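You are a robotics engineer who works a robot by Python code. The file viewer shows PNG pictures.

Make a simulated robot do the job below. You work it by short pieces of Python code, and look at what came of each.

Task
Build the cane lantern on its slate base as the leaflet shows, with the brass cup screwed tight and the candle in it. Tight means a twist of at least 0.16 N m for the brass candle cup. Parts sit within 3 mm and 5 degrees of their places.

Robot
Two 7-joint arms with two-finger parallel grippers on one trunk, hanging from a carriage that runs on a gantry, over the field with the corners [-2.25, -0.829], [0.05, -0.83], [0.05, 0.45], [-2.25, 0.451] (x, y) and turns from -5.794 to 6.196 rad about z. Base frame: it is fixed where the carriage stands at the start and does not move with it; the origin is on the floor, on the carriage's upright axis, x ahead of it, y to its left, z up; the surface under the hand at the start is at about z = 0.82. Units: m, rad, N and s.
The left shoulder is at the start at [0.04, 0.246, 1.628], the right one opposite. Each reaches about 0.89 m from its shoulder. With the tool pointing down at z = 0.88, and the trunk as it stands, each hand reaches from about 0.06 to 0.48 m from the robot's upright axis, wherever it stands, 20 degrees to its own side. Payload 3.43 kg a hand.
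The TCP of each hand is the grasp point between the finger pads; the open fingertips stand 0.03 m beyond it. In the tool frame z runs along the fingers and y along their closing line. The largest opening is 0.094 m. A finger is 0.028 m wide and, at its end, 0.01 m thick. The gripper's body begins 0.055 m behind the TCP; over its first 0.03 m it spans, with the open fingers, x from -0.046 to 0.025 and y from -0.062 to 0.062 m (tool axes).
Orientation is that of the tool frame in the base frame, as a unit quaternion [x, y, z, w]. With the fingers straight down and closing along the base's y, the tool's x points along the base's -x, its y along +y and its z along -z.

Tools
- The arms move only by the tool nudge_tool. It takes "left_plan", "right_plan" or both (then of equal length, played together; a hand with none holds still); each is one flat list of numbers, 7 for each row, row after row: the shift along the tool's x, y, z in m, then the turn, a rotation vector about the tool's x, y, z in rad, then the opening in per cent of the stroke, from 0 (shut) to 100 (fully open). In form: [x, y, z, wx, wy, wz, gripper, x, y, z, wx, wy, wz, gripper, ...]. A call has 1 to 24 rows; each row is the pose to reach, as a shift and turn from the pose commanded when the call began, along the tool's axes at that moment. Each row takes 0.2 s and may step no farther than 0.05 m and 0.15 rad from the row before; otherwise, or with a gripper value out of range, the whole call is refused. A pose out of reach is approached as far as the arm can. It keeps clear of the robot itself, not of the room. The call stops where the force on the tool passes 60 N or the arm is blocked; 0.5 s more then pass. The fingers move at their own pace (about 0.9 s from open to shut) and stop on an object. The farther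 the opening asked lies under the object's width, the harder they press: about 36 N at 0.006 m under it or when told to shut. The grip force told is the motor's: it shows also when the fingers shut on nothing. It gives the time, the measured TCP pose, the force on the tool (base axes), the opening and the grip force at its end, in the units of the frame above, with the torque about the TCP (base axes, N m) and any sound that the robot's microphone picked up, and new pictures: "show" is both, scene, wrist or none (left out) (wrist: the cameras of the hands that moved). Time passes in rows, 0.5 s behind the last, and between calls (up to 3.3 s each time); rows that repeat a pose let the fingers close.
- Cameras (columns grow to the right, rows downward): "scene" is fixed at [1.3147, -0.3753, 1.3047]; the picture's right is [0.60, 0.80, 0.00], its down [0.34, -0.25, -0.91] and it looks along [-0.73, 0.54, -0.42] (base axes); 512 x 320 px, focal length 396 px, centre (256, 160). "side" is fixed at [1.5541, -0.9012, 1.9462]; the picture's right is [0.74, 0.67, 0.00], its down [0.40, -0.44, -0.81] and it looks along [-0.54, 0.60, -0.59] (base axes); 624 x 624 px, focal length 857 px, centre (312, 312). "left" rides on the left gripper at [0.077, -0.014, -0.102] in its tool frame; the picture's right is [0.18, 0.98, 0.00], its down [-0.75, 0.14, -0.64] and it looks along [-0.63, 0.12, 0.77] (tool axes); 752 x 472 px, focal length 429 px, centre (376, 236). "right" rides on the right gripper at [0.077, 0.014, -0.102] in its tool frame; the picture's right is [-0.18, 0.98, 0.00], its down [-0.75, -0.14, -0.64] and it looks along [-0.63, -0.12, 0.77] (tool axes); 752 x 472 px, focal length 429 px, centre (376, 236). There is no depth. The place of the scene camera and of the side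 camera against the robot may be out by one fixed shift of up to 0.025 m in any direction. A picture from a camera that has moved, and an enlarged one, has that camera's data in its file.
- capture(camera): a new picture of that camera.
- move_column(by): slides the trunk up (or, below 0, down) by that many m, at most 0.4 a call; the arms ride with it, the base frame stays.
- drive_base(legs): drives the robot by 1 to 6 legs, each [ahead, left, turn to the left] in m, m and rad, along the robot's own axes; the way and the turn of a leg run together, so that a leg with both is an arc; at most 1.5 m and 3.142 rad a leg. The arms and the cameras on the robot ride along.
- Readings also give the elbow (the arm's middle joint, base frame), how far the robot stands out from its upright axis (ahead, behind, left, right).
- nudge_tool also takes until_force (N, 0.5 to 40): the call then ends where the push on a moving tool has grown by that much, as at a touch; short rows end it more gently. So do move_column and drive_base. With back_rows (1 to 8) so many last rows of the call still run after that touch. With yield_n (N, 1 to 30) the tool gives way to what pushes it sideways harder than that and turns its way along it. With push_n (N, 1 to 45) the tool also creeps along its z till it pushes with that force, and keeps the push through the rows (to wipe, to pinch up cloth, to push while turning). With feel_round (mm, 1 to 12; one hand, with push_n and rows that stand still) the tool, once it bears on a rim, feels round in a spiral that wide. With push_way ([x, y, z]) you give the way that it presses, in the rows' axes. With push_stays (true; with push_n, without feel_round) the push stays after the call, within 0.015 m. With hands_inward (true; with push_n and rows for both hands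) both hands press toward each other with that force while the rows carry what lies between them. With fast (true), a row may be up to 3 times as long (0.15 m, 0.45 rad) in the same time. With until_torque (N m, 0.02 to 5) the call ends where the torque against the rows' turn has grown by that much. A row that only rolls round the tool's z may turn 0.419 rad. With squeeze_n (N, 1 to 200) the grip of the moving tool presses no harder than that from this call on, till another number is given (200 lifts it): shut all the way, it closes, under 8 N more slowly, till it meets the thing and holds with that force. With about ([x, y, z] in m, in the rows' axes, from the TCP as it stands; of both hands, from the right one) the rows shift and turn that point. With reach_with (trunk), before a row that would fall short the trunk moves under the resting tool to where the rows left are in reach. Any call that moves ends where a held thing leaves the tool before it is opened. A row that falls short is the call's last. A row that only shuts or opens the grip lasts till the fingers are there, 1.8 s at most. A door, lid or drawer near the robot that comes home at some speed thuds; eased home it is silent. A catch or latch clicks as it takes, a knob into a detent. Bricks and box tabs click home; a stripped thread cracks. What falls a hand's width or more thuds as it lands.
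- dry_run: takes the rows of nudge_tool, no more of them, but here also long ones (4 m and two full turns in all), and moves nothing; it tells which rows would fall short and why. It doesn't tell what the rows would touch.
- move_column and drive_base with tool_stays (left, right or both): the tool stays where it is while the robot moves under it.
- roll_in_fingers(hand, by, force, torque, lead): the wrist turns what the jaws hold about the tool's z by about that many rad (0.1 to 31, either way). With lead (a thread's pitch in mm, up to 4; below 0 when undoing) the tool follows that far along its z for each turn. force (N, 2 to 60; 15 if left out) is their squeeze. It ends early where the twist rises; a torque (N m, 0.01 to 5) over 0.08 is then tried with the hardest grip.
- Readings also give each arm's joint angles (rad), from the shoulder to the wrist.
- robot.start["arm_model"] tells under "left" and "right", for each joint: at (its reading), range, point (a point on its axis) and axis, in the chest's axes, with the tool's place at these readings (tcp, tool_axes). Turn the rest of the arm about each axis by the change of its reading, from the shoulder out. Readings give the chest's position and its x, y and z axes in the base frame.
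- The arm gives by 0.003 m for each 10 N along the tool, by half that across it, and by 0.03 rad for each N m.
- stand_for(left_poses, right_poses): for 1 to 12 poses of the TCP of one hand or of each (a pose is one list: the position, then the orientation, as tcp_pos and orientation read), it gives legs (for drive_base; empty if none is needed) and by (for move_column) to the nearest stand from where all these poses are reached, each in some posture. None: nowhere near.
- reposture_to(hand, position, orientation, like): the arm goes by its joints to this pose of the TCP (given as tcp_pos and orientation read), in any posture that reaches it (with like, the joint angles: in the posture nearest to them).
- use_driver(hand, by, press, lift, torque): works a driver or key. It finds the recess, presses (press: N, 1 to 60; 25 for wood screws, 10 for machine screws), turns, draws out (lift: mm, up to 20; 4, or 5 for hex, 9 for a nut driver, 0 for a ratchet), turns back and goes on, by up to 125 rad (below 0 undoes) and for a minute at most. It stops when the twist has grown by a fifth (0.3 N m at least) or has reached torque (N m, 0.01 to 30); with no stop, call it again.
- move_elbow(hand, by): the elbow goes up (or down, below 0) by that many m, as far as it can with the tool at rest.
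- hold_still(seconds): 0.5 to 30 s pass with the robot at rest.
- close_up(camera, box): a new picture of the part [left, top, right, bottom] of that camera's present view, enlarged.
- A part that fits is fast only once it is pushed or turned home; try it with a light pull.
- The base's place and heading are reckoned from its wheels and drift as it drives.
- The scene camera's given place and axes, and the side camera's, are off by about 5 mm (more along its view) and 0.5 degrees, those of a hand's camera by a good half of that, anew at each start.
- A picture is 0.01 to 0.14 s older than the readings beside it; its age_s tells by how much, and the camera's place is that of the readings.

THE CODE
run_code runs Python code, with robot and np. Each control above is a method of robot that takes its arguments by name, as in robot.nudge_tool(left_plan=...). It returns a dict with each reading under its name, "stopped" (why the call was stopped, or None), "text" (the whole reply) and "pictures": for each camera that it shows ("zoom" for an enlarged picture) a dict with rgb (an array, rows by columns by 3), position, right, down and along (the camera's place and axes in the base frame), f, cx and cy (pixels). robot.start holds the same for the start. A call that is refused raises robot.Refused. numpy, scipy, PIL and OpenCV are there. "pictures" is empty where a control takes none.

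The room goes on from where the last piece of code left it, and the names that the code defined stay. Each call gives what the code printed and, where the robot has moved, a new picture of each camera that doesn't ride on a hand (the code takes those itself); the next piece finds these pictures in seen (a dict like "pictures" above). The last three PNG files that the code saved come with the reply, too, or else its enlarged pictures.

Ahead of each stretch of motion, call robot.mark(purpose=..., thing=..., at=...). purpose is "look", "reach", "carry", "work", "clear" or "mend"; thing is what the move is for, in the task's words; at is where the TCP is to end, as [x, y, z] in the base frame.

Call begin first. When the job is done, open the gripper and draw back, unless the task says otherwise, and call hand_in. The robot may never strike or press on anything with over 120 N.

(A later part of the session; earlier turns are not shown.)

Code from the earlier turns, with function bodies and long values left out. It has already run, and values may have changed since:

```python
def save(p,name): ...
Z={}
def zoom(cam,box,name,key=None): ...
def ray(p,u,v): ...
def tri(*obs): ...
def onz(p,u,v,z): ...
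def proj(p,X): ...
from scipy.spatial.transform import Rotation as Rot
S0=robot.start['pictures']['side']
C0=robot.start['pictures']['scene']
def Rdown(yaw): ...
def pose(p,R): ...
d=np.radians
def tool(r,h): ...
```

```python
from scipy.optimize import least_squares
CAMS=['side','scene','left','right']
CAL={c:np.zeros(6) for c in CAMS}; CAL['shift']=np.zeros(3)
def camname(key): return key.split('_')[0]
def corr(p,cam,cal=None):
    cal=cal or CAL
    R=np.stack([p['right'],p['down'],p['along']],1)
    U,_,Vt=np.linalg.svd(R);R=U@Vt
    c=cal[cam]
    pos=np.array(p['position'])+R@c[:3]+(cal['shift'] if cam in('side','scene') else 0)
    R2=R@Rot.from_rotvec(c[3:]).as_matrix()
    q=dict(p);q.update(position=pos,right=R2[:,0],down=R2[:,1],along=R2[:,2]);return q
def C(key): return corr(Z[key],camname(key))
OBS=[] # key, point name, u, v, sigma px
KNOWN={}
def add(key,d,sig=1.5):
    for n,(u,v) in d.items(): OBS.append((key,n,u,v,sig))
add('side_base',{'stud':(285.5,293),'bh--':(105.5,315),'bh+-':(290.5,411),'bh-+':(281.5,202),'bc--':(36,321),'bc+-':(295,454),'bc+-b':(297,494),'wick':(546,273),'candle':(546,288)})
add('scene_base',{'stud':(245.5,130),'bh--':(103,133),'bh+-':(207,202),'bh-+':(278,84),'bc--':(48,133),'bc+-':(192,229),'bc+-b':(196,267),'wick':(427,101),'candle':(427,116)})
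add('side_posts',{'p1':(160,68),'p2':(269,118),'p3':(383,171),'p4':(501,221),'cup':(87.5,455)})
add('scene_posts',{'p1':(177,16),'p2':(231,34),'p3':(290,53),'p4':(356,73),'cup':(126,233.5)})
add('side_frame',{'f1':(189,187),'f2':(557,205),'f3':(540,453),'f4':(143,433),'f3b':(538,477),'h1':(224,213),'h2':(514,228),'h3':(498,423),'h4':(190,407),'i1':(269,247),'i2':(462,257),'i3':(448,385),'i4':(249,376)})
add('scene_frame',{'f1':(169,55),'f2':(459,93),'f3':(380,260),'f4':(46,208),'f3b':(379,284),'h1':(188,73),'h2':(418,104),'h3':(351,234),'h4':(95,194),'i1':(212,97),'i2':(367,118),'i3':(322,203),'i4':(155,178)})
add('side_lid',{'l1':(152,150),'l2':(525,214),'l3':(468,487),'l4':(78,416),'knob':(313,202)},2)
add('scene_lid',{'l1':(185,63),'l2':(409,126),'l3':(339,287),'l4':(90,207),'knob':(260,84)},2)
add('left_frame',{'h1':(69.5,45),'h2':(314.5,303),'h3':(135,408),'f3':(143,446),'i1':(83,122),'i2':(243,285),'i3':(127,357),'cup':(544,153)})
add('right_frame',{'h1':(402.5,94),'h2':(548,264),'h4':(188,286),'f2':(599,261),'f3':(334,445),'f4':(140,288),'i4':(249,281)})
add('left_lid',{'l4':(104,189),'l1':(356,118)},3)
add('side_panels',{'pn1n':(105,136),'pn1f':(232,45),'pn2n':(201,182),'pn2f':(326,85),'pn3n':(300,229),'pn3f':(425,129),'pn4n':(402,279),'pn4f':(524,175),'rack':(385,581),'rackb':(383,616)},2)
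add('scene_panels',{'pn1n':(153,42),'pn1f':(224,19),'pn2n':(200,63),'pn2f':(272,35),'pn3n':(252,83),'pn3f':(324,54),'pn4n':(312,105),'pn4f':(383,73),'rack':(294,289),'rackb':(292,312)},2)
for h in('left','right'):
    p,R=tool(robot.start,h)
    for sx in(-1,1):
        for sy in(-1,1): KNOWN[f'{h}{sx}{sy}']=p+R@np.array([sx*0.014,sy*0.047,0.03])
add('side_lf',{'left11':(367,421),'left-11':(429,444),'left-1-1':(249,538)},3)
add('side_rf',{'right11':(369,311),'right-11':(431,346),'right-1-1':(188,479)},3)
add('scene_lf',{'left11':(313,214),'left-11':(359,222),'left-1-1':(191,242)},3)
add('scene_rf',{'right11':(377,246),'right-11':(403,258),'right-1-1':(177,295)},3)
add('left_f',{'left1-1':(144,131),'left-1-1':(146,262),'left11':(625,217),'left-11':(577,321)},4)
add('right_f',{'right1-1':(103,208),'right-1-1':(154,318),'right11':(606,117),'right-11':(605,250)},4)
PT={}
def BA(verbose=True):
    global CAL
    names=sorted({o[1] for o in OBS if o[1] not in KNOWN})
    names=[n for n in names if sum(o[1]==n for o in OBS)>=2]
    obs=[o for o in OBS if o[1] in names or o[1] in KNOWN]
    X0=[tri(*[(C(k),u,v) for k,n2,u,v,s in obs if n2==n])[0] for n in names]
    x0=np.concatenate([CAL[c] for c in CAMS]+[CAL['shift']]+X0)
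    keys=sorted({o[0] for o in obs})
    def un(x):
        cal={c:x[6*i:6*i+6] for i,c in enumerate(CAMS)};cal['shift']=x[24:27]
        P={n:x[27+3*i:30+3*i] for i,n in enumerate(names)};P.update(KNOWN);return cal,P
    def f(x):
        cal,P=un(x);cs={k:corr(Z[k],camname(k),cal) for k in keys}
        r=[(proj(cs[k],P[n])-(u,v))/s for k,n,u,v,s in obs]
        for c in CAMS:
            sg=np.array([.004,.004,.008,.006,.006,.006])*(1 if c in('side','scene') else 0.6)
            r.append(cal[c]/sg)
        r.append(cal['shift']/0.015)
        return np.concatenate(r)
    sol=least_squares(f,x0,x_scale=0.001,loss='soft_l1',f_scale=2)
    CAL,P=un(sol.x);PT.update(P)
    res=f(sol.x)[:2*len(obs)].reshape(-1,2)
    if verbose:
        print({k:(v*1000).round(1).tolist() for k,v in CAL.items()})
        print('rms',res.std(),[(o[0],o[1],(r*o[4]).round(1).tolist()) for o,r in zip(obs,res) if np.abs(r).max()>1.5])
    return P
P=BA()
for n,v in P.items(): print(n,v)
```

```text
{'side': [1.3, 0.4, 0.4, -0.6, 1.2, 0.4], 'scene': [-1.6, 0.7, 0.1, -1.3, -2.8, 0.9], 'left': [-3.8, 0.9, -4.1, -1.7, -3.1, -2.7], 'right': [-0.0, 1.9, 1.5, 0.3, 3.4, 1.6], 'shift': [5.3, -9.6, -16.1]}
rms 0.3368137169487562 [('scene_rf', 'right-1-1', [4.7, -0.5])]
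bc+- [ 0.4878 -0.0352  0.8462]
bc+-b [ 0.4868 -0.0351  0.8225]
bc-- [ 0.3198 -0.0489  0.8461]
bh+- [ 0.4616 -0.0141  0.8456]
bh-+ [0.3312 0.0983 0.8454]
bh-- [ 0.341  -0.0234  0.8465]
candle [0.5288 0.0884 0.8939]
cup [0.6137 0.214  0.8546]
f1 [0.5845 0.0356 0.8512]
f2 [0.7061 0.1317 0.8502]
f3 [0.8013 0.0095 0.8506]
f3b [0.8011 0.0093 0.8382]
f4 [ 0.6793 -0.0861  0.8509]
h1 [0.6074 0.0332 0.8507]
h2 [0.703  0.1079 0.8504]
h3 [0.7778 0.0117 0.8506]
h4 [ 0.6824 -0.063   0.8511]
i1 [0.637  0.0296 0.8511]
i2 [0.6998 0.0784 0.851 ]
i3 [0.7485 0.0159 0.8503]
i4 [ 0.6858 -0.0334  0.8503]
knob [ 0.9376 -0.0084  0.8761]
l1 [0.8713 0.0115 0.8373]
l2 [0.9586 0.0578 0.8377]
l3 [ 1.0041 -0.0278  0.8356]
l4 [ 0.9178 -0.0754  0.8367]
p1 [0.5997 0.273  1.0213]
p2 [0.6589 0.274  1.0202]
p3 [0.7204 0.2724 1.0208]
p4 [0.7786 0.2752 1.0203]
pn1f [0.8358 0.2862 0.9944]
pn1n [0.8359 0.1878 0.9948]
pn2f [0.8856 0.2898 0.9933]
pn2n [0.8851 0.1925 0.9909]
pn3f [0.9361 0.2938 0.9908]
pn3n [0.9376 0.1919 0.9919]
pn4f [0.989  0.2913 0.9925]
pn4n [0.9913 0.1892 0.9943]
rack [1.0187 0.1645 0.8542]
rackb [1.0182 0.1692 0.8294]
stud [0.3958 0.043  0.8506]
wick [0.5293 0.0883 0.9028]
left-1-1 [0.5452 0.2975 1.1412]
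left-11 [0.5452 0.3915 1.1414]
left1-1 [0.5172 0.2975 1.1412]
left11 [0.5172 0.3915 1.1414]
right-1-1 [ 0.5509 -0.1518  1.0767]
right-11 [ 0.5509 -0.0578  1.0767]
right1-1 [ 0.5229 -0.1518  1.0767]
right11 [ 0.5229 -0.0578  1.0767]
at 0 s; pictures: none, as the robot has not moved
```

```python
AM=robot.start['arm_model']
def rotm(a,t):
    a=np.array(a,float);a/=np.linalg.norm(a);K=np.array([[0,-a[2],a[1]],[a[2],0,-a[0]],[-a[1],a[0],0]])
    return np.eye(3)+np.sin(t)*K+(1-np.cos(t))*K@K
def fk(h,q,full=False):
    m=AM[h];R=np.eye(3);t=np.zeros(3);pts=[];axs=[]
    for i in range(7):
        p=np.array(m['point'][i]);pts.append(R@p+t);axs.append(R@np.array(m['axis'][i]))
        Ri=rotm(m['axis'][i],q[i]-m['at'][i]);t=R@(p-Ri@p)+t;R=R@Ri
    P=R@np.array(m['tcp'])+t;Rt=R@np.array(m['tool_axes']).T
    return (P,Rt,np.array(pts),np.array(axs)) if full else (P,Rt)
for h in('left','right'):
    P,Rt,pts,axs=fk(h,np.zeros(7),True);print(h,P,'\n',Rt,'\n',np.hstack([pts,axs]))
def ik(h,stand,p,R,q0=None,margin=0.03,wq=0.002):
    # stand=(x,y,heading,chest z)
    Rz=rotm([0,0,1],stand[2]);c=np.array([stand[0],stand[1],stand[3]])
    pl=Rz.T@(np.array(p)-c);Rl=Rz.T@R
    rg=np.array(AM[h]['range']);lo=rg[:,0]+margin;hi=rg[:,1]-margin
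    q0=np.clip(np.array(AM[h]['at'] if q0 is None else q0),lo+1e-4,hi-1e-4)
    def f(q):
        P,Rt=fk(h,q);return np.concatenate([P-pl,0.3*Rot.from_matrix(Rt@Rl.T).as_rotvec(),wq*(q-q0)])
    s=least_squares(f,q0,bounds=(lo,hi),max_nfev=100)
    P,Rt,pts,_=fk(h,s.x,True)
    return s.x,np.linalg.norm(s.fun[:3]),np.linalg.norm(s.fun[3:6])/0.3,(Rz@pts.T).T+c
for hd in(-60,-70,-80,-90):
  for cz in(1.15,1.2,1.25):
    for yaw in(-90,90):
        st=(0.05,0.25-0.246*np.cos(d(hd))-0.04*np.sin(d(hd)),d(hd),cz)
        best=None
        for q0 in ([0.3,1.3,0,0.4,0,-1.3,0],[1.57,1.4,0,0.4,0,0,0],[0,1.3,-1.57,0.3,0,-1.4,0],[0,1.3,1.57,0.3,0,-1.4,0],[0,1.3,0,0.3,-1.3,0,0],[0,1.3,0,0.3,1.3,0,0]):
            r=ik('left',st,[0.99,0.25,0.985],Rdown(d(yaw)),q0,wq=1e-4)
            if best is None or r[1]+r[2]<best[1]+best[2]: best=r
        print(hd,cz,yaw,best[0].round(2),round(best[1],4),round(best[2],3),best[3][3])
```

```text
left [ 0.0401  0.2463 -0.89  ] 
 [[-1.     -0.0001  0.0001]
 [-0.0001  1.      0.0003]
 [-0.0001  0.0003 -1.    ]] 
 [[ 0.04    0.1732  0.      0.     -1.      0.    ]
 [ 0.04    0.2462  0.      1.      0.     -0.    ]
 [ 0.04    0.2462 -0.1016 -0.     -0.0001  1.    ]
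 [ 0.0713  0.2462 -0.3388 -0.0001 -1.     -0.0001]
 [ 0.0401  0.2463 -0.6218  1.     -0.0001  0.0001]
 [ 0.0401  0.2462 -0.7     0.     -1.     -0.0002]
 [ 0.0401  0.2463 -0.755  -0.0001 -0.0003  1.    ]]
right [ 0.0401 -0.2463 -0.8899] 
 [[-1.     -0.      0.0001]
 [-0.      1.     -0.0001]
 [-0.0001 -0.0001 -1.    ]] 
 [[ 0.04   -0.1732  0.      0.     -1.      0.    ]
 [ 0.04   -0.2462  0.     -1.      0.     -0.    ]
 [ 0.04   -0.2462 -0.1016  0.     -0.0001 -1.    ]
 [ 0.0713 -0.2463 -0.3388  0.     -1.      0.0001]
 [ 0.04   -0.2462 -0.6219 -1.      0.0001 -0.0001]
 [ 0.04   -0.2463 -0.6999 -0.     -1.      0.0001]
 [ 0.04   -0.2463 -0.7549  0.0001 -0.0001 -1.    ]]
-60 1.15 -90 [ 1.46  1.04  0.1   0.18  0.   -1.69 -1.57] 0.0032 0.007 [0.6233 0.25   1.162 ]
-60 1.15 90 [ 1.46  1.04  0.1   0.18  0.   -1.69  1.57] 0.0032 0.007 [0.6233 0.25   1.162 ]
-60 1.2 -90 [ 1.32  1.03  0.22  0.18  0.   -1.62 -1.57] 0.0032 0.007 [0.6233 0.25   1.1879]
-60 1.2 90 [ 1.32  1.03  0.22  0.18  0.   -1.62  1.57] 0.0032 0.007 [0.6233 0.25   1.1879]
-60 1.25 -90 [ 1.19  1.01  0.33  0.18  0.   -1.54 -1.57] 0.0057 0.012 [0.6216 0.25   1.214 ]
-60 1.25 90 [ 1.19  1.01  0.33  0.18  0.   -1.54  1.57] 0.0057 0.012 [0.6216 0.25   1.214 ]
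-70 1.15 -90 [ 1.2   1.23  0.43  0.3  -0.42 -1.77 -1.2 ] 0.0 0.0 [0.6349 0.2641 1.1406]
-70 1.15 90 [ 1.57  1.18 -0.03  0.06  0.43 -1.64  1.19] 0.0 0.0 [0.6334 0.2336 1.1817]
-70 1.2 -90 [ 1.08  1.23  0.51  0.24 -0.45 -1.66 -1.17] 0.0 0.0 [0.6341 0.2663 1.1768]
-70 1.2 90 [ 1.1   1.14  0.38  0.3   0.42 -1.69  1.2 ] 0.0 0.0 [0.6333 0.2353 1.1665]
-70 1.25 -90 [ 1.07  1.22  0.46  0.12 -0.32 -1.52 -1.29] 0.0 0.0 [0.6342 0.2617 1.2247]
-70 1.25 90 [ 1.06  1.22  0.46  0.12 -0.32 -1.52  1.86] 0.0 0.0 [0.6341 0.2618 1.2239]
-80 1.15 -90 [-0.54  1.92 -0.95  0.52 -0.23  1.35  1.37] 0.0 0.0 [0.6321 0.2444 1.2211]
-80 1.15 90 [-0.52  1.93 -0.99  0.53 -0.17  1.35 -1.71] 0.0 0.0 [0.6316 0.246  1.2235]
-80 1.2 -90 [ 1.03  1.44  0.54  0.06 -0.56 -1.57 -1.07] 0.0 0.0 [0.639  0.2703 1.2078]
-80 1.2 90 [-0.63  1.87 -0.87  0.53 -0.16  1.27 -1.71] 0.0 0.0 [0.636  0.2469 1.2496]
-80 1.25 -90 [ 0.72  1.38  0.8   0.06 -0.45 -1.49 -1.17] 0.0 0.0 [0.6389 0.266  1.2338]
-80 1.25 90 [ 0.83  1.27  0.72  0.19  0.49 -1.55  1.13] 0.0 0.0 [0.6371 0.232  1.2125]
-90 1.15 -90 [-0.23  1.43  1.9   0.33 -0.44 -1.78 -1.19] 0.0 0.0 [0.6358 0.2638 1.1348]
-90 1.15 90 [ 0.88  1.51  0.64  0.15  0.5  -1.69  1.13] 0.0 0.0 [0.6355 0.2314 1.1673]
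-90 1.2 -90 [-0.25  1.39  1.88  0.27 -0.48 -1.67 -1.15] 0.0 0.0 [0.6349 0.2669 1.1719]
-90 1.2 90 [ 0.63  1.49  0.94  0.06  0.47 -1.57  1.16] 0.0 0.0 [0.6359 0.2328 1.2078]
-90 1.25 -90 [-0.18  1.35  1.76  0.22 -0.37 -1.57 -1.24] 0.0 0.0 [0.6334 0.2639 1.2066]
-90 1.25 90 [ 0.18  1.35  1.38  0.22  0.38 -1.57  1.24] 0.0 0.0 [0.6334 0.236  1.2066]
at 0 s; pictures: none, as the robot has not moved
```

```python
zoom('side',[280,10,420,170],'a.png','side_lw')
zoom('side',[120,110,260,290],'b.png','side_rw')
zoom('scene',[85,0,215,105],'c.png','scene_rw')
for x in(0.95,0.96,0.97,0.98,0.99):
    for z in (0.985,):
        print(x,z,robot.stand_for(left_poses=[pose([x,0.24,z],Rdown(d(-90)))])['text'].replace('\n',' '))
```

```text
0.95 0.985 legs: [[0.0498, 0.225, 0.0], [0.0, 0.0, -1.571]] by: -0.4
0.96 0.985 legs: None by: None
0.97 0.985 legs: None by: None
0.98 0.985 legs: None by: None
0.99 0.985 legs: None by: None
at 0 s; pictures: scene, side, a.png, b.png, c.png
```

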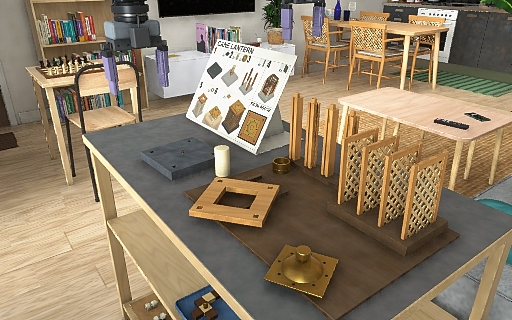

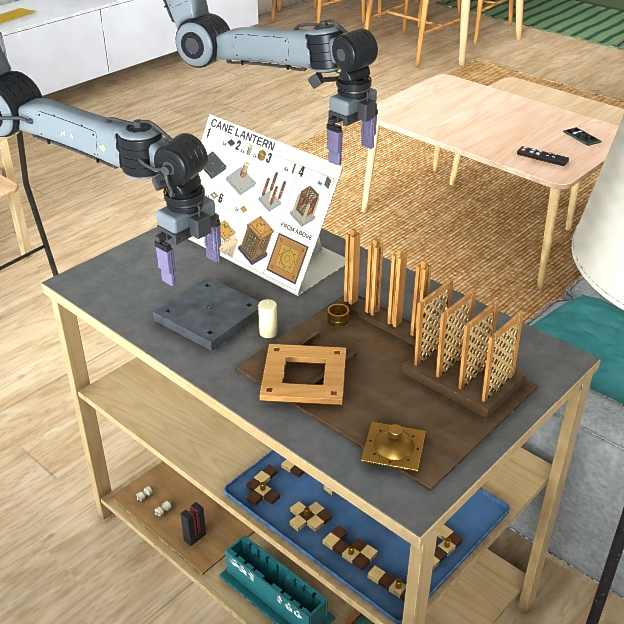

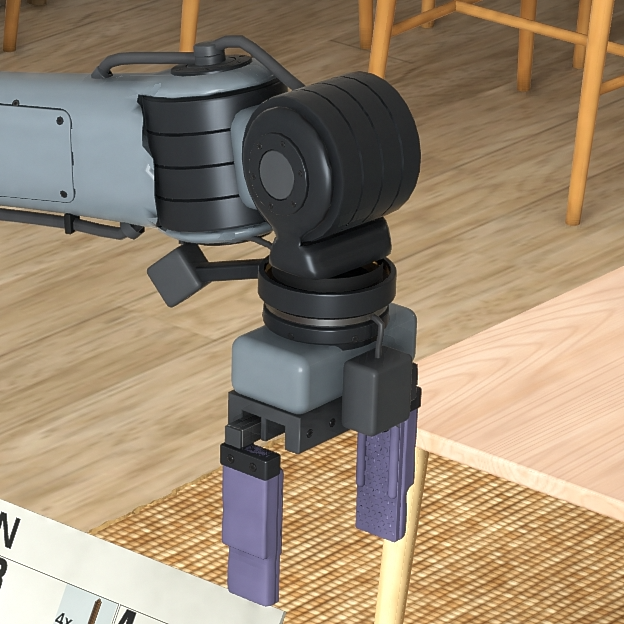

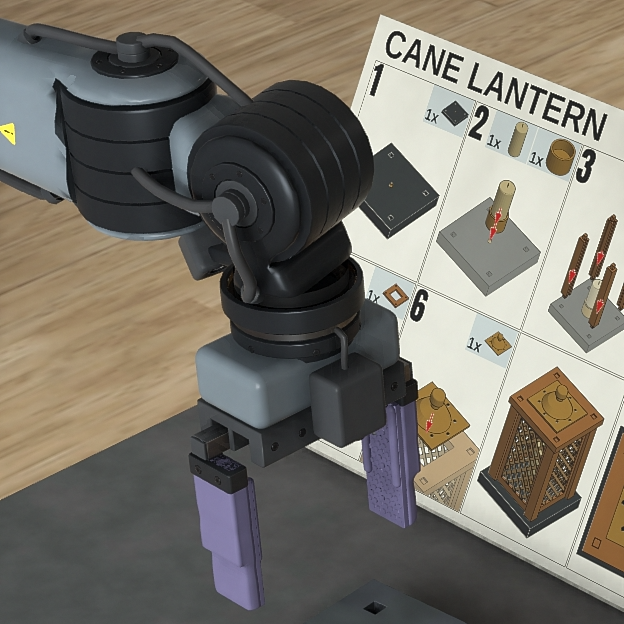

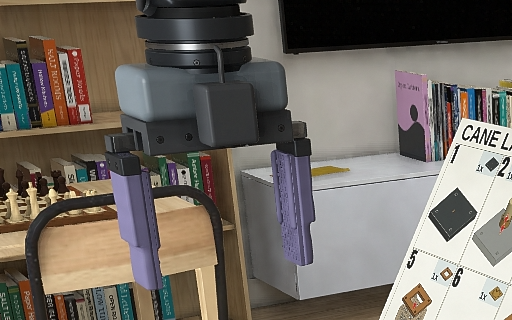

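```python
def rel_row(p0,R0,p,R,g):
    return list(map(float,R0.T@(np.array(p)-p0)))+list(map(float,Rot.from_matrix(R0.T@R).as_rotvec()))+[float(g)]
p0,R0=tool(robot.start,'left')
for D in(0.66,0.675,0.685,0.69,0.695,0.70):
    a=d(80)
    tgt=np.array([0.04+D*np.cos(a),0.2462+D*np.sin(a),1.628-0.19-0.03])
    rows=[]
    for t in np.linspace(0,1,9)[1:]:
        aa=d(11)+(a-d(11))*t;DD=0.5+(D-0.5)*t**2
        rows+=rel_row(p0,R0,[0.04+DD*np.cos(aa),0.2462+DD*np.sin(aa),p0[2]+(tgt[2]-p0[2])*t],Rdown(d(-10*t)),100)
    r=robot.dry_run(left_plan=rows);print(D,r['text'])
print(r.keys())
```

```text
0.66 left hand would fall short: row 1, 2, 3, 4, 5, 6, 7, 8 (row 1: the arm would meet the robot's body; short by 0.059 m and 0.017 rad; another posture of the arm reaches the last pose; with reach_with the robot looks for a place from which the rows are in reach)
0.675 left hand would fall short: row 1, 2, 3, 4, 5, 6, 7, 8 (row 1: the arm would meet the robot's body; short by 0.059 m and 0.017 rad; another posture of the arm reaches the last pose; with reach_with the robot looks for a place from which the rows are in reach)
0.685 left hand would fall short: row 1, 2, 3, 4, 5, 6, 7, 8 (row 1: the arm would meet the robot's body; short by 0.058 m and 0.017 rad; another posture of the arm reaches the last pose; with reach_with the robot looks for a place from which the rows are in reach)
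0.69 left hand would fall short: row 1, 2, 3, 4, 5, 6, 7, 8 (row 1: the arm would meet the robot's body; short by 0.058 m and 0.017 rad; another posture of the arm reaches the last pose; with reach_with the robot looks for a place from which the rows are in reach)
0.695 left hand would fall short: row 1, 2, 3, 4, 5, 6, 7, 8 (row 1: the arm would meet the robot's body; short by 0.058 m and 0.017 rad; another posture of the arm reaches the last pose; with reach_with the robot looks for a place from which the rows are in reach)
0.7 left hand would fall short: row 1, 2, 3, 4, 5, 6, 7, 8 (row 1: the arm would meet the robot's body; short by 0.058 m and 0.017 rad; another posture of the arm reaches the last pose; with reach_with the robot looks for a place from which the rows are in reach)
dict_keys(['stopped', 'text', 'left hand would fall short', 'pictures'])
at 0 s; pictures: scene, side
```

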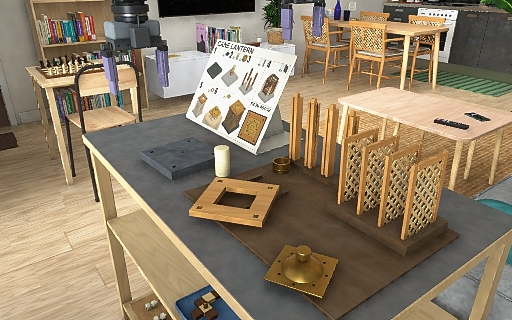

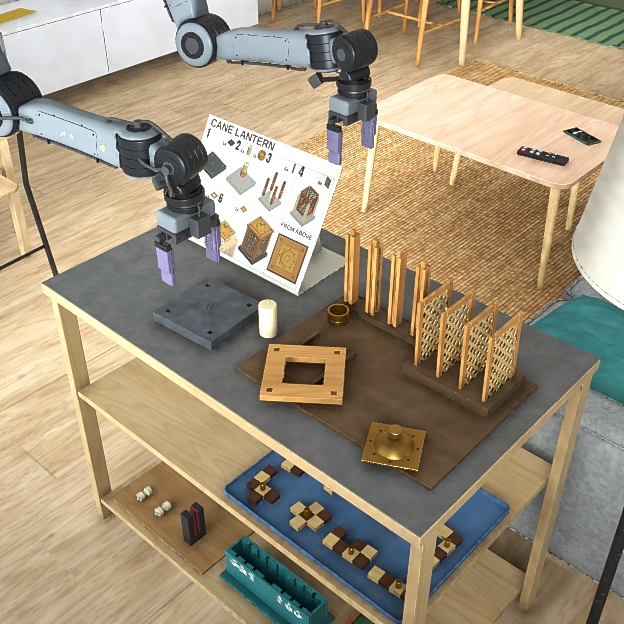

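```python
for D in(0.66,0.675,0.685,0.69,0.695,0.70):
    a=d(80)
    tgt=np.array([0.04+D*np.cos(a),0.2462+D*np.sin(a),1.628-0.19-0.05])
    rows=[]
    for t in np.linspace(0,1,9)[1:]:
        aa=d(11)+(a-d(11))*t;DD=0.5+(D-0.5)*t**0.6
        rows+=rel_row(p0,R0,[0.04+DD*np.cos(aa),0.2462+DD*np.sin(aa),p0[2]+(tgt[2]-p0[2])*t**3],Rdown(d(-10*t)),100)
    r=robot.dry_run(left_plan=rows);print(D,r['text'])
```

```text
0.66 every row is in reach
0.675 every row is in reach
0.685 every row is in reach
0.69 every row is in reach
0.695 every row is in reach
0.7 every row is in reach
at 0 s; pictures: scene, side
```

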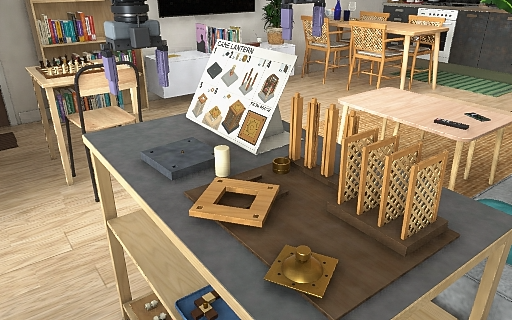

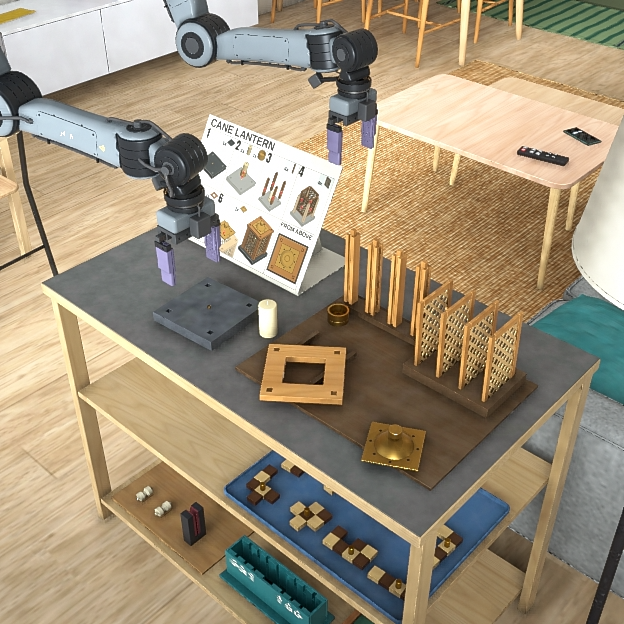

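```python
print('chair',onz(C0,97,200,0),onz(C0,72,180,0),onz(C0,140,150,0), onz(S0,55,275,0))
print('leaf', onz(C('side_base'),333,75,0.83), onz(corr(S0,'side'),208,114,1.09), onz(corr(S0,'side'),341,167,1.09))
def stand_from_shoulder(sx,sy,hd,cz):
    o=rotm([0,0,1],hd)@np.array([0.04,0.2462,0]);return (sx-o[0],sy-o[1],hd,cz)
rng=np.random.default_rng(0)
def allik(h,st,p,R,n=10):
    rg=np.array(AM[h]['range']);out=[]
    for i in range(n):
        q0=np.array([rng.uniform(-1,1.5),rng.uniform(0,1.5),rng.uniform(-1.5,1.5),rng.uniform(0.5,2.3),0,rng.uniform(-1.9,-0.5),rng.uniform(-2.5,2.5)])
        r=ik(h,st,p,R,q0,wq=1e-4)
        if r[1]<5e-4 and r[2]<3e-3: out.append((np.min(np.minimum(r[0]-rg[:,0],rg[:,1]-r[0])),r))
    out.sort(key=lambda t:-t[0]);return out
for sy in(0.22,0.30):
  st=stand_from_shoulder(0.299,sy,d(-80),1.628)
  for nm,p,yaw in(('+y',[0.391,0.104],4.6),('-x',[0.335,0.038],94.6),('+x',[0.457,0.048],94.6),('-y',[0.401,-0.018],4.6)):
    for z in(1.2,1.0):
        o=allik('left',st,p+[z],Rdown(d(yaw)),6)
        print(sy,nm,z,len(o),(round(o[0][0],2),o[0][1][0].round(2),o[0][1][3][3].round(2)) if o else None)
```

```text
chair [-1.0612  0.1127  0.    ] [-1.4473  0.0542  0.    ] [-1.6732  0.6431  0.    ] [-1.174   0.5374  0.    ]
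leaf [0.2453 0.2113 0.83  ] [0.067  0.3603 1.09  ] [0.4861 0.3641 1.09  ]
0.22 +y 1.2 4 (np.float64(0.03), array([-0.13,  1.35, -0.59,  2.48, -1.26, -0.7 , -2.39]), array([0.62, 0.26, 1.54]))
0.22 +y 1.0 6 (np.float64(0.25), array([-0.64, -0.15,  0.35,  1.88, -0.27, -1.22,  1.36]), array([0.23, 0.39, 1.34]))
0.22 -x 1.2 6 (np.float64(0.11), array([-0.27,  0.75, -0.75,  2.4 ,  1.29, -1.9 ,  2.75]), array([0.5 , 0.3 , 1.37]))
0.22 -x 1.0 6 (np.float64(0.71), array([ 0.69,  0.89, -1.8 ,  1.8 , -0.67, -0.7 , -1.03]), array([0.56, 0.12, 1.44]))
0.22 +x 1.2 6 (np.float64(0.22), array([-0.02,  1.44, -0.57,  2.29, -1.2 , -0.48, -1.  ]), array([0.63, 0.25, 1.57]))
0.22 +x 1.0 6 (np.float64(0.79), array([ 0.47,  1.13, -1.51,  1.72, -0.61, -0.51, -1.36]), array([0.6 , 0.19, 1.48]))
0.22 -y 1.2 5 (np.float64(0.21), array([ 1.07,  1.2 , -1.61,  2.22, -1.26, -0.45, -2.28]), array([0.62, 0.14, 1.55]))
0.22 -y 1.0 6 (np.float64(0.44), array([-0.34,  0.03,  0.21,  1.68, -0.45, -1.33,  1.72]), array([0.3 , 0.31, 1.3 ]))
0.3 +y 1.2 6 (np.float64(0.13), array([-0.52,  0.21, -0.03,  2.36,  0.57, -1.88,  1.05]), array([0.34, 0.45, 1.32]))
0.3 +y 1.0 6 (np.float64(0.62), array([-0.43,  0.22,  0.12,  1.74, -0.79, -1.22,  2.22]), array([0.36, 0.42, 1.32]))
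0.3 -x 1.2 5 (np.float64(0.08), array([-0.3 ,  0.26, -0.26,  2.25,  0.48, -1.93,  2.92]), array([0.36, 0.38, 1.3 ]))
0.3 -x 1.0 5 (np.float64(0.67), array([ 0.8 ,  0.77, -1.78,  1.63, -0.8 , -0.57, -0.97]), array([0.54, 0.15, 1.44]))
0.3 +x 1.2 4 (np.float64(0.24), array([ 0.99,  1.3 , -1.48,  2.11, -1.23, -0.37, -0.92]), array([0.63, 0.25, 1.56]))
0.3 +x 1.0 6 (np.float64(0.65), array([ 0.49,  0.99, -1.31,  1.55, -0.81, -0.49, -1.38]), array([0.58, 0.24, 1.44]))
0.3 -y 1.2 4 (np.float64(0.06), array([-0.14,  0.05,  0.06,  2.07,  0.17, -1.94,  1.27]), array([0.32, 0.32, 1.29]))
0.3 -y 1.0 6 (np.float64(0.37), array([ 0.94,  0.77, -1.87,  1.45, -0.77, -0.36, -2.63]), array([0.55, 0.13, 1.46]))
at 0 s; pictures: none, as the robot has not moved
```

```python
zoom('side',[424,130,624,330],'a.png','side_lamp')
zoom('side',[404,404,624,624],'b.png','side_pole')
zoom('scene',[400,0,512,320],'c.png','scene_edge')
```

```text
at 0 s; pictures: a.png, b.png, c.png
```

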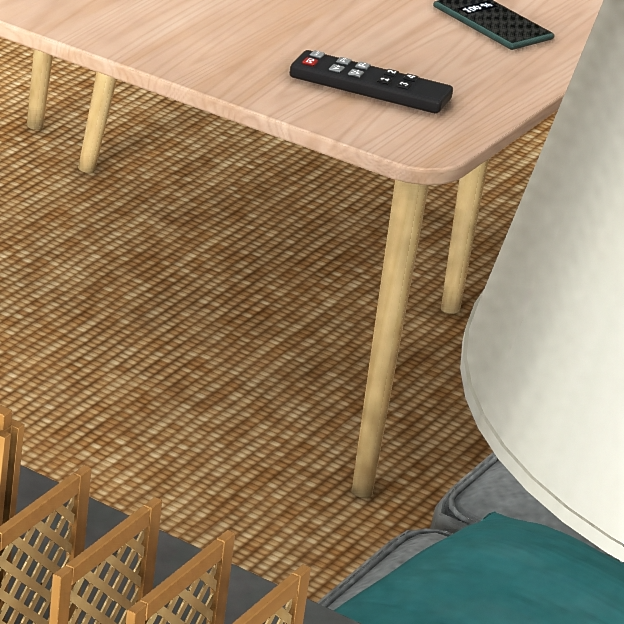

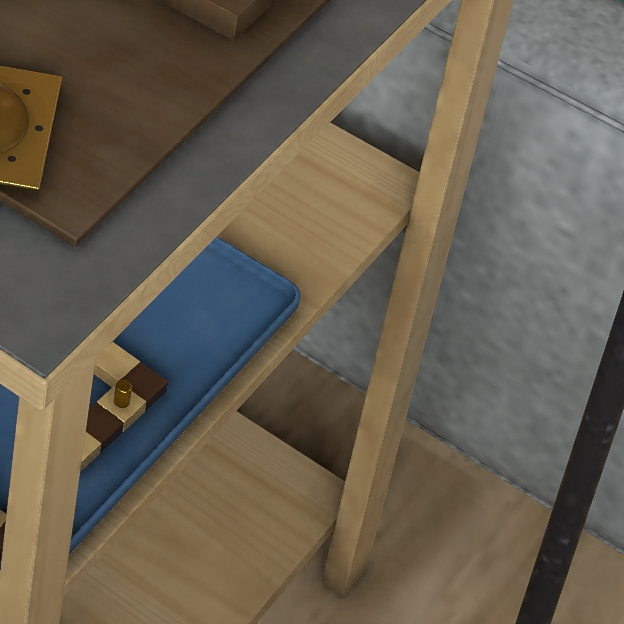

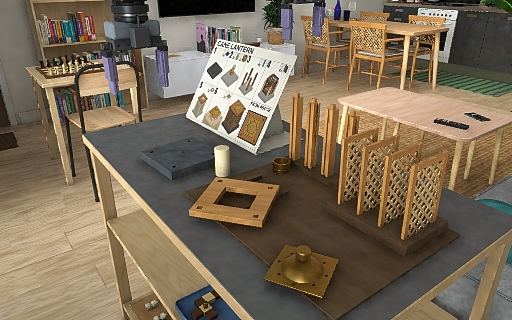

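```python
LOG=[]
def show(r,h='left'):
    global LAST
    LAST=r;LOG.append({k:v for k,v in r.items() if k!='pictures'})
    known={'text','pictures','stopped'}
    print('stopped:',r['stopped'])
    print('\n'.join(l for l in r['text'].split('\n') if not l.startswith('right_' if h=='left' else '@@') and not l.startswith('chest axes') and not l.startswith('stands out')))
th=-1.41
A=np.array([[np.sin(th),-(1-np.cos(th))],[1-np.cos(th),np.sin(th)]])/th
v=np.linalg.solve(A,[0.0495,0.295]);print(v)
robot.mark(purpose='reach',thing='brass candle cup',at=[0.614,0.208,0.862])
r=robot.drive_base(legs=[[float(v[0]),float(v[1]),th]]);show(r,'both')
```

```text
[-0.167   0.2793]
stopped: None
time: 4.0
left_tcp_pos: [0.4576, -0.1885, 1.1707]
left_orientation: [0.662, 0.749, 0.0, 0.0]
left_force: [0.8, -0.1, 0.7]
left_moment: [0.01, -0.02, 0.0]
left_opening: 0.0941
left_gripper_force: 0.1
left_joint angles: [0.351, 0.03, 0.309, 1.426, -0.382, -1.784, 0.075]
left_elbow: [0.3368, 0.146, 1.3202]
right_tcp_pos: [0.0123, -0.2487, 1.1072]
right_orientation: [0.662, 0.749, 0.0, 0.0]
right_force: [0.6, 0.5, 0.4]
right_moment: [-0.02, 0.02, 0.01]
right_opening: 0.0943
right_gripper_force: 0.0
right_joint angles: [0.368, -0.103, -0.26, 1.197, -0.002, -1.58, 0.281]
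right_elbow: [-0.1279, 0.0847, 1.3249]
trunk travel left (down, up): [-0.781, 0.0]
robot x, y, heading: [0.0495, 0.2951, -1.45]
chest position: [0.0495, 0.2956, 1.6284]
cut short: leg 1
at 4 s; pictures: scene, side
```

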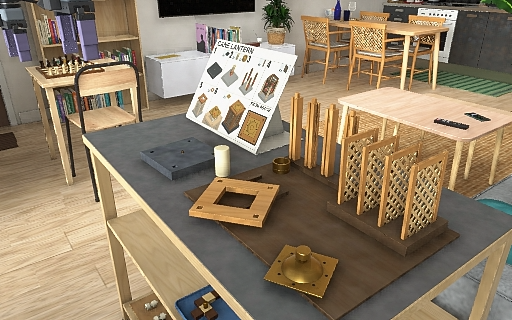

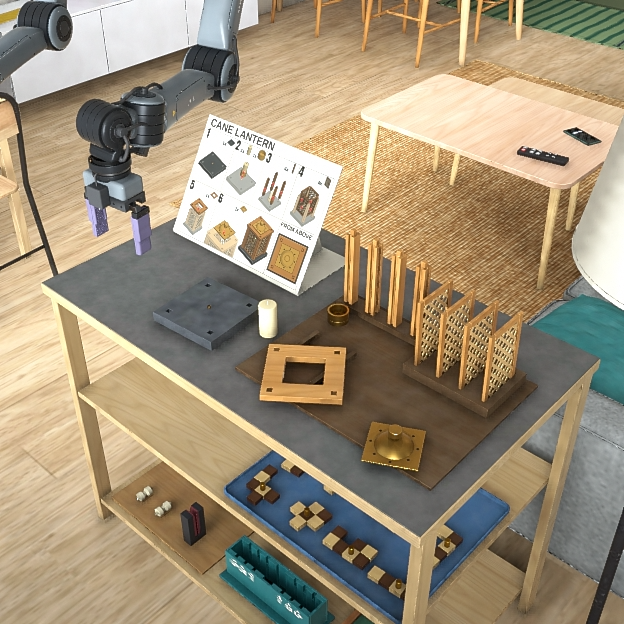

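```python
from scipy.spatial.transform import Slerp
from scipy.interpolate import PchipInterpolator
def cur(h='left'): return tool(LAST,h)
def yaw_of(R): return np.degrees(np.arctan2(-R[1,0],-R[0,0]))
def tilt_of(R): return np.degrees(R[:2,2])
def path(way,h='left',step=0.04,astep=0.13,n=None,ease=True,g0=None):
    # way: list of (pos,R,grip%) ; smooth curve through them -> list of (p,R,g)
    p0,R0=cur(h);g0=GRIP[h] if g0 is None else g0
    Ps=[p0]+[np.array(w[0],float) for w in way];Rs=[R0]+[w[1] for w in way];Gs=[g0]+[w[2] for w in way]
    s=[0]
    for i in range(1,len(Ps)):
        s.append(s[-1]+max(np.linalg.norm(Ps[i]-Ps[i-1])/step,Rot.from_matrix(Rs[i-1].T@Rs[i]).magnitude()/astep,0.3))
    s=np.array(s);fp=PchipInterpolator(s,np.array(Ps)) if len(Ps)>2 else (lambda t:Ps[0]+(Ps[1]-Ps[0])*t/s[-1])
    fr=Slerp(s,Rot.from_matrix(np.array(Rs)))
    N=n or int(np.ceil(s[-1]))+(2 if ease and s[-1]>1.5 else 0)
    while True:
        w=np.ones(N)
        if ease and N>=4: w[0]=0.4;w[1]=0.8;w[-1]=0.3;w[-2]=0.7
        t=np.minimum(np.cumsum(w)/w.sum()*s[-1],s[-1])
        out=[(np.array(fp(x)),fr(x).as_matrix(),float(np.interp(x,s,Gs))) for x in t]
        seq=[(p0,R0)]+[o[:2] for o in out]
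        if all(np.linalg.norm(b[0]-a[0])<0.049 and Rot.from_matrix(a[1].T@b[1]).magnitude()<0.147 for a,b in zip(seq,seq[1:])): return out
        N+=1
GRIP={'left':100,'right':100}
def rows_of(seq,h='left'):
    p0,R0=cur(h);rows=[]
    for p,R,g in seq: rows+=rel_row(p0,R0,p,R,g)
    return rows
def brief(r,h='left'):
    global LAST
    LAST=r;LOG.append({k:v for k,v in r.items() if k!='pictures'})
    p,R=tool(r,h)
    print(f"t={r['time']} stop={r['stopped']} p={p} yaw={yaw_of(R):.2f} tilt={tilt_of(R).round(2)} F={r[h+'_force']} M={r[h+'_moment']} open={r[h+'_opening']} gf={r[h+'_gripper_force']}\n   q={r[h+'_joint angles']} elbow={r[h+'_elbow']} chest={r['chest position']}")
    std=('time','left_tcp','left_ori','left_force:','left_moment:','left_opening','left_gripper','left_joint','left_elbow','right_','trunk travel','robot x','stands out','chest')
    ex=[l for l in r['text'].split('\n') if not l.startswith(std)]
    if ex: print('   ',ex)
def go(way,h='left',dry=False,hold=0,step=0.04,astep=0.13,n=None,ease=True,**kw):
    seq=path(way,h,step,astep,n,ease);seq+= [seq[-1]]*hold
    if dry:
        k=int(np.ceil(len(seq)/24));sq=seq[::-1][::k][::-1]
        print(len(seq),'rows;',robot.dry_run(**{h+'_plan':rows_of(sq,h)})['text']);return
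    while seq:
        m=len(seq) if len(seq)<=24 else int(np.ceil(len(seq)/np.ceil(len(seq)/24)))
        part,seq=seq[:m],seq[m:]
        r=robot.nudge_tool(**{h+'_plan':rows_of(part,h)},**kw);GRIP[h]=part[-1][2];brief(r,h)
        if r['stopped']: break
    return r
POSE={}
def snap(cam,key,name=None,box=None):
    if box is None: p=robot.capture(camera=cam)['pictures'][cam]
    else: p=robot.close_up(camera=cam,box=[int(round(b)) for b in box])['pictures']['zoom']
    Z[key]=p;POSE[key]=cur();p['epoch']=EPOCH
    if name: save(p,name)
    return p
EPOCH=1
snap('side','side_e1','a.png',[70,155,174,259])
snap('scene','scene_e1','b.png',[30,15,115,68])
go([([0.54,-0.02,1.13],Rdown(d(3)),90),([0.605,0.165,1.08],Rdown(d(90)),80)],dry=True)
```

```text
26 rows; every row is in reach
at 4 s; pictures: scene, side, a.png, b.png
```

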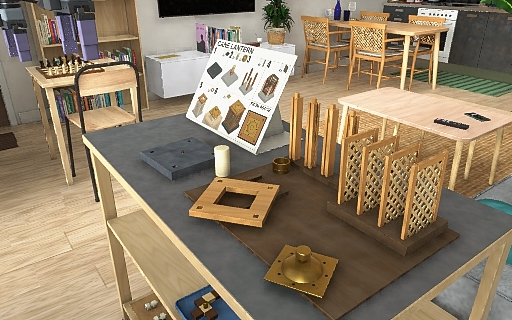

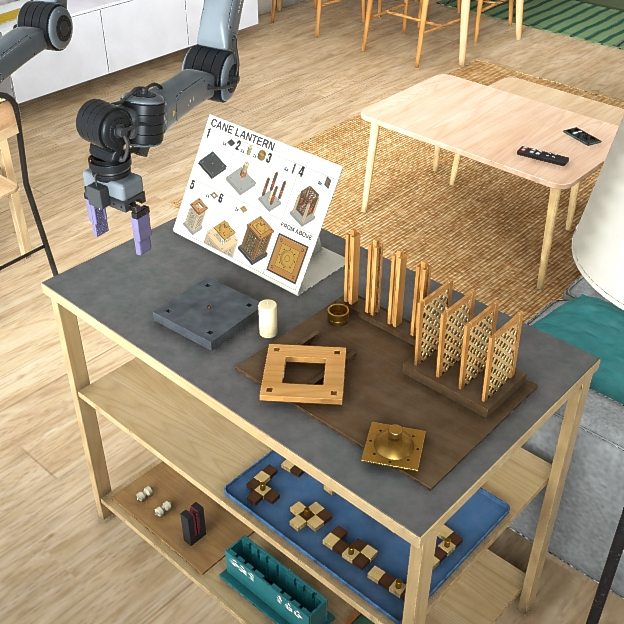

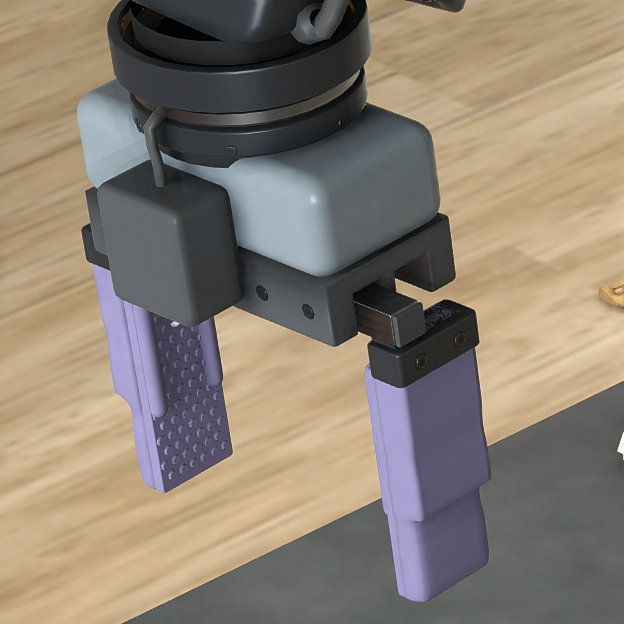

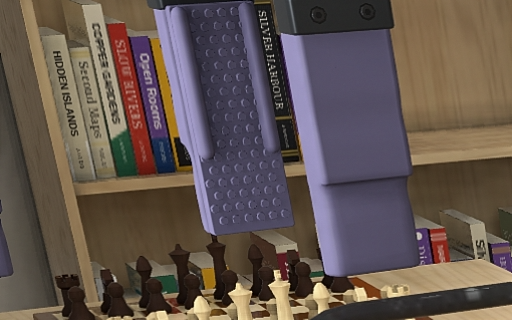

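```python
for k in Z: Z[k].setdefault('epoch',0)
robot.mark(purpose='reach',thing='brass candle cup',at=[0.614,0.208,0.862])
go([([0.53,-0.01,1.13],Rdown(d(5)),90)])
snap('left','left_a','a.png')
snap('left','left_a2','b.png',[256,0,752,311])
go([([0.605,0.165,1.08],Rdown(d(90)),80)])
snap('left','left_b','c.png')
```

```text
t=7.7 stop=None p=[ 0.5287 -0.0099  1.1296] yaw=5.04 tilt=[0.23 0.01] F=[-0.4, 0.7, -1.0] M=[0.01, -0.02, 0.04] open=0.0853 gf=0.0
   q=[-0.065, 0.014, 0.464, 1.796, 0.201, -1.745, 0.878] elbow=[0.318, 0.2844, 1.2883] chest=[0.0496, 0.2957, 1.6284]
    ["left joints allow a turn about the tool's z of: [4.887, -2.793]"]
t=10.9 stop=None p=[0.6084 0.1654 1.081 ] yaw=90.16 tilt=[-0.16  0.16] F=[0.3, 0.0, -0.2] M=[0.02, -0.03, -0.02] open=0.0752 gf=0.1
   q=[-0.119, -0.084, 0.873, 1.747, 0.728, -1.625, 1.417] elbow=[0.2954, 0.3062, 1.2875] chest=[0.0496, 0.2958, 1.6284]
    ["left joints allow a turn about the tool's z of: [5.934, -2.094]"]
at 11 s; pictures: scene, side, a.png, b.png, c.png
```

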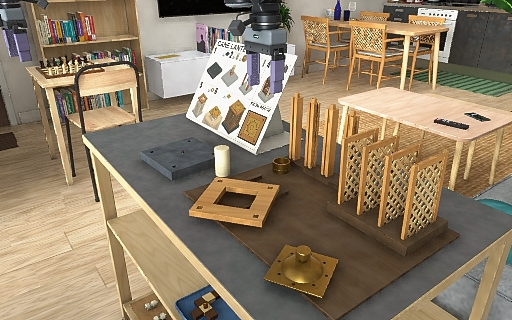

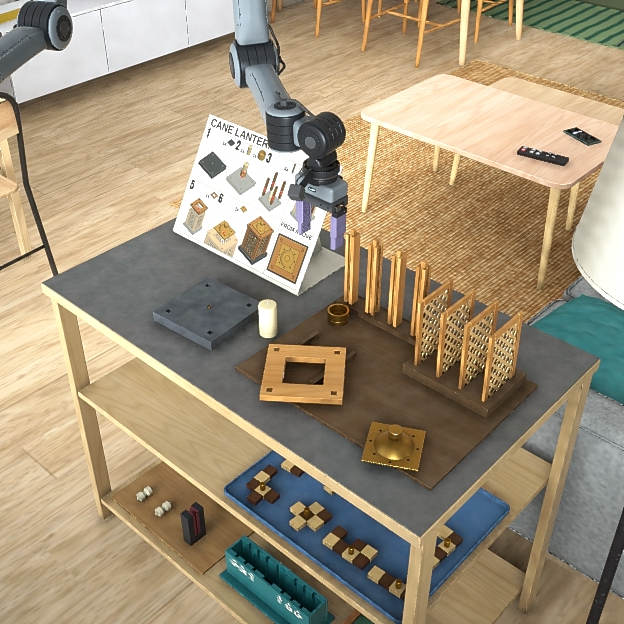

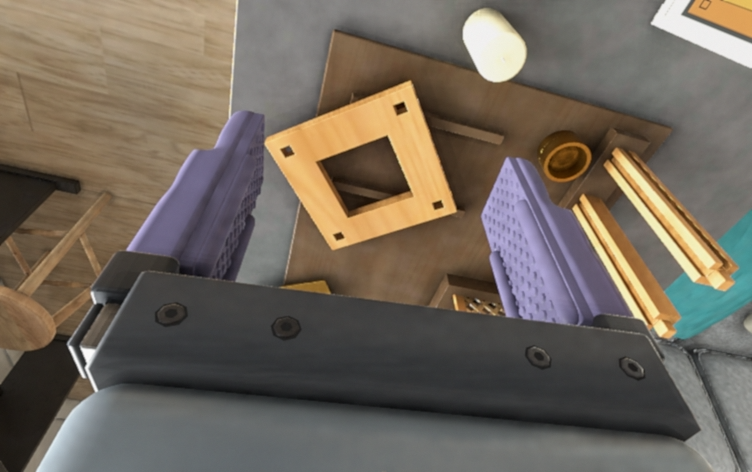

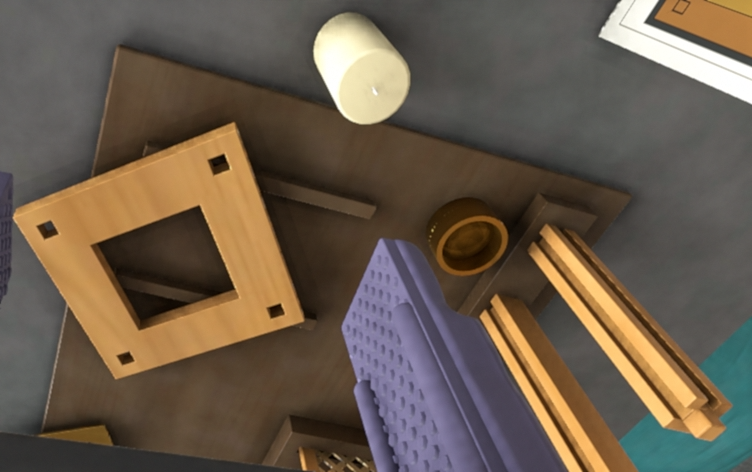

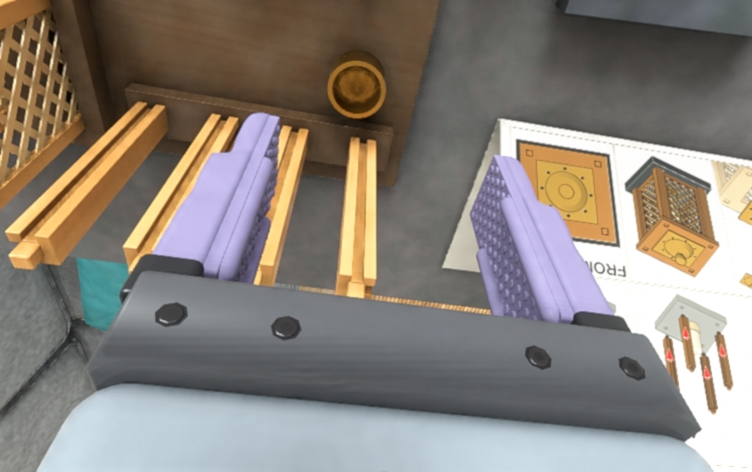

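```python
print(Z['side_e1']['position'],Z['scene_e1']['position'],Z['side_e1']['right'])
snap('left','left_b2','a.png',[220,30,460,180])
snap('side','side_b','b.png',[280,160,384,264])
snap('scene','scene_b','c.png',[230,45,315,98])
```

```text
[ 1.5541 -0.9012  1.9462] [ 1.3147 -0.3753  1.3047] [0.7389 0.6738 0.    ]
at 11 s; pictures: a.png, b.png, c.png
```

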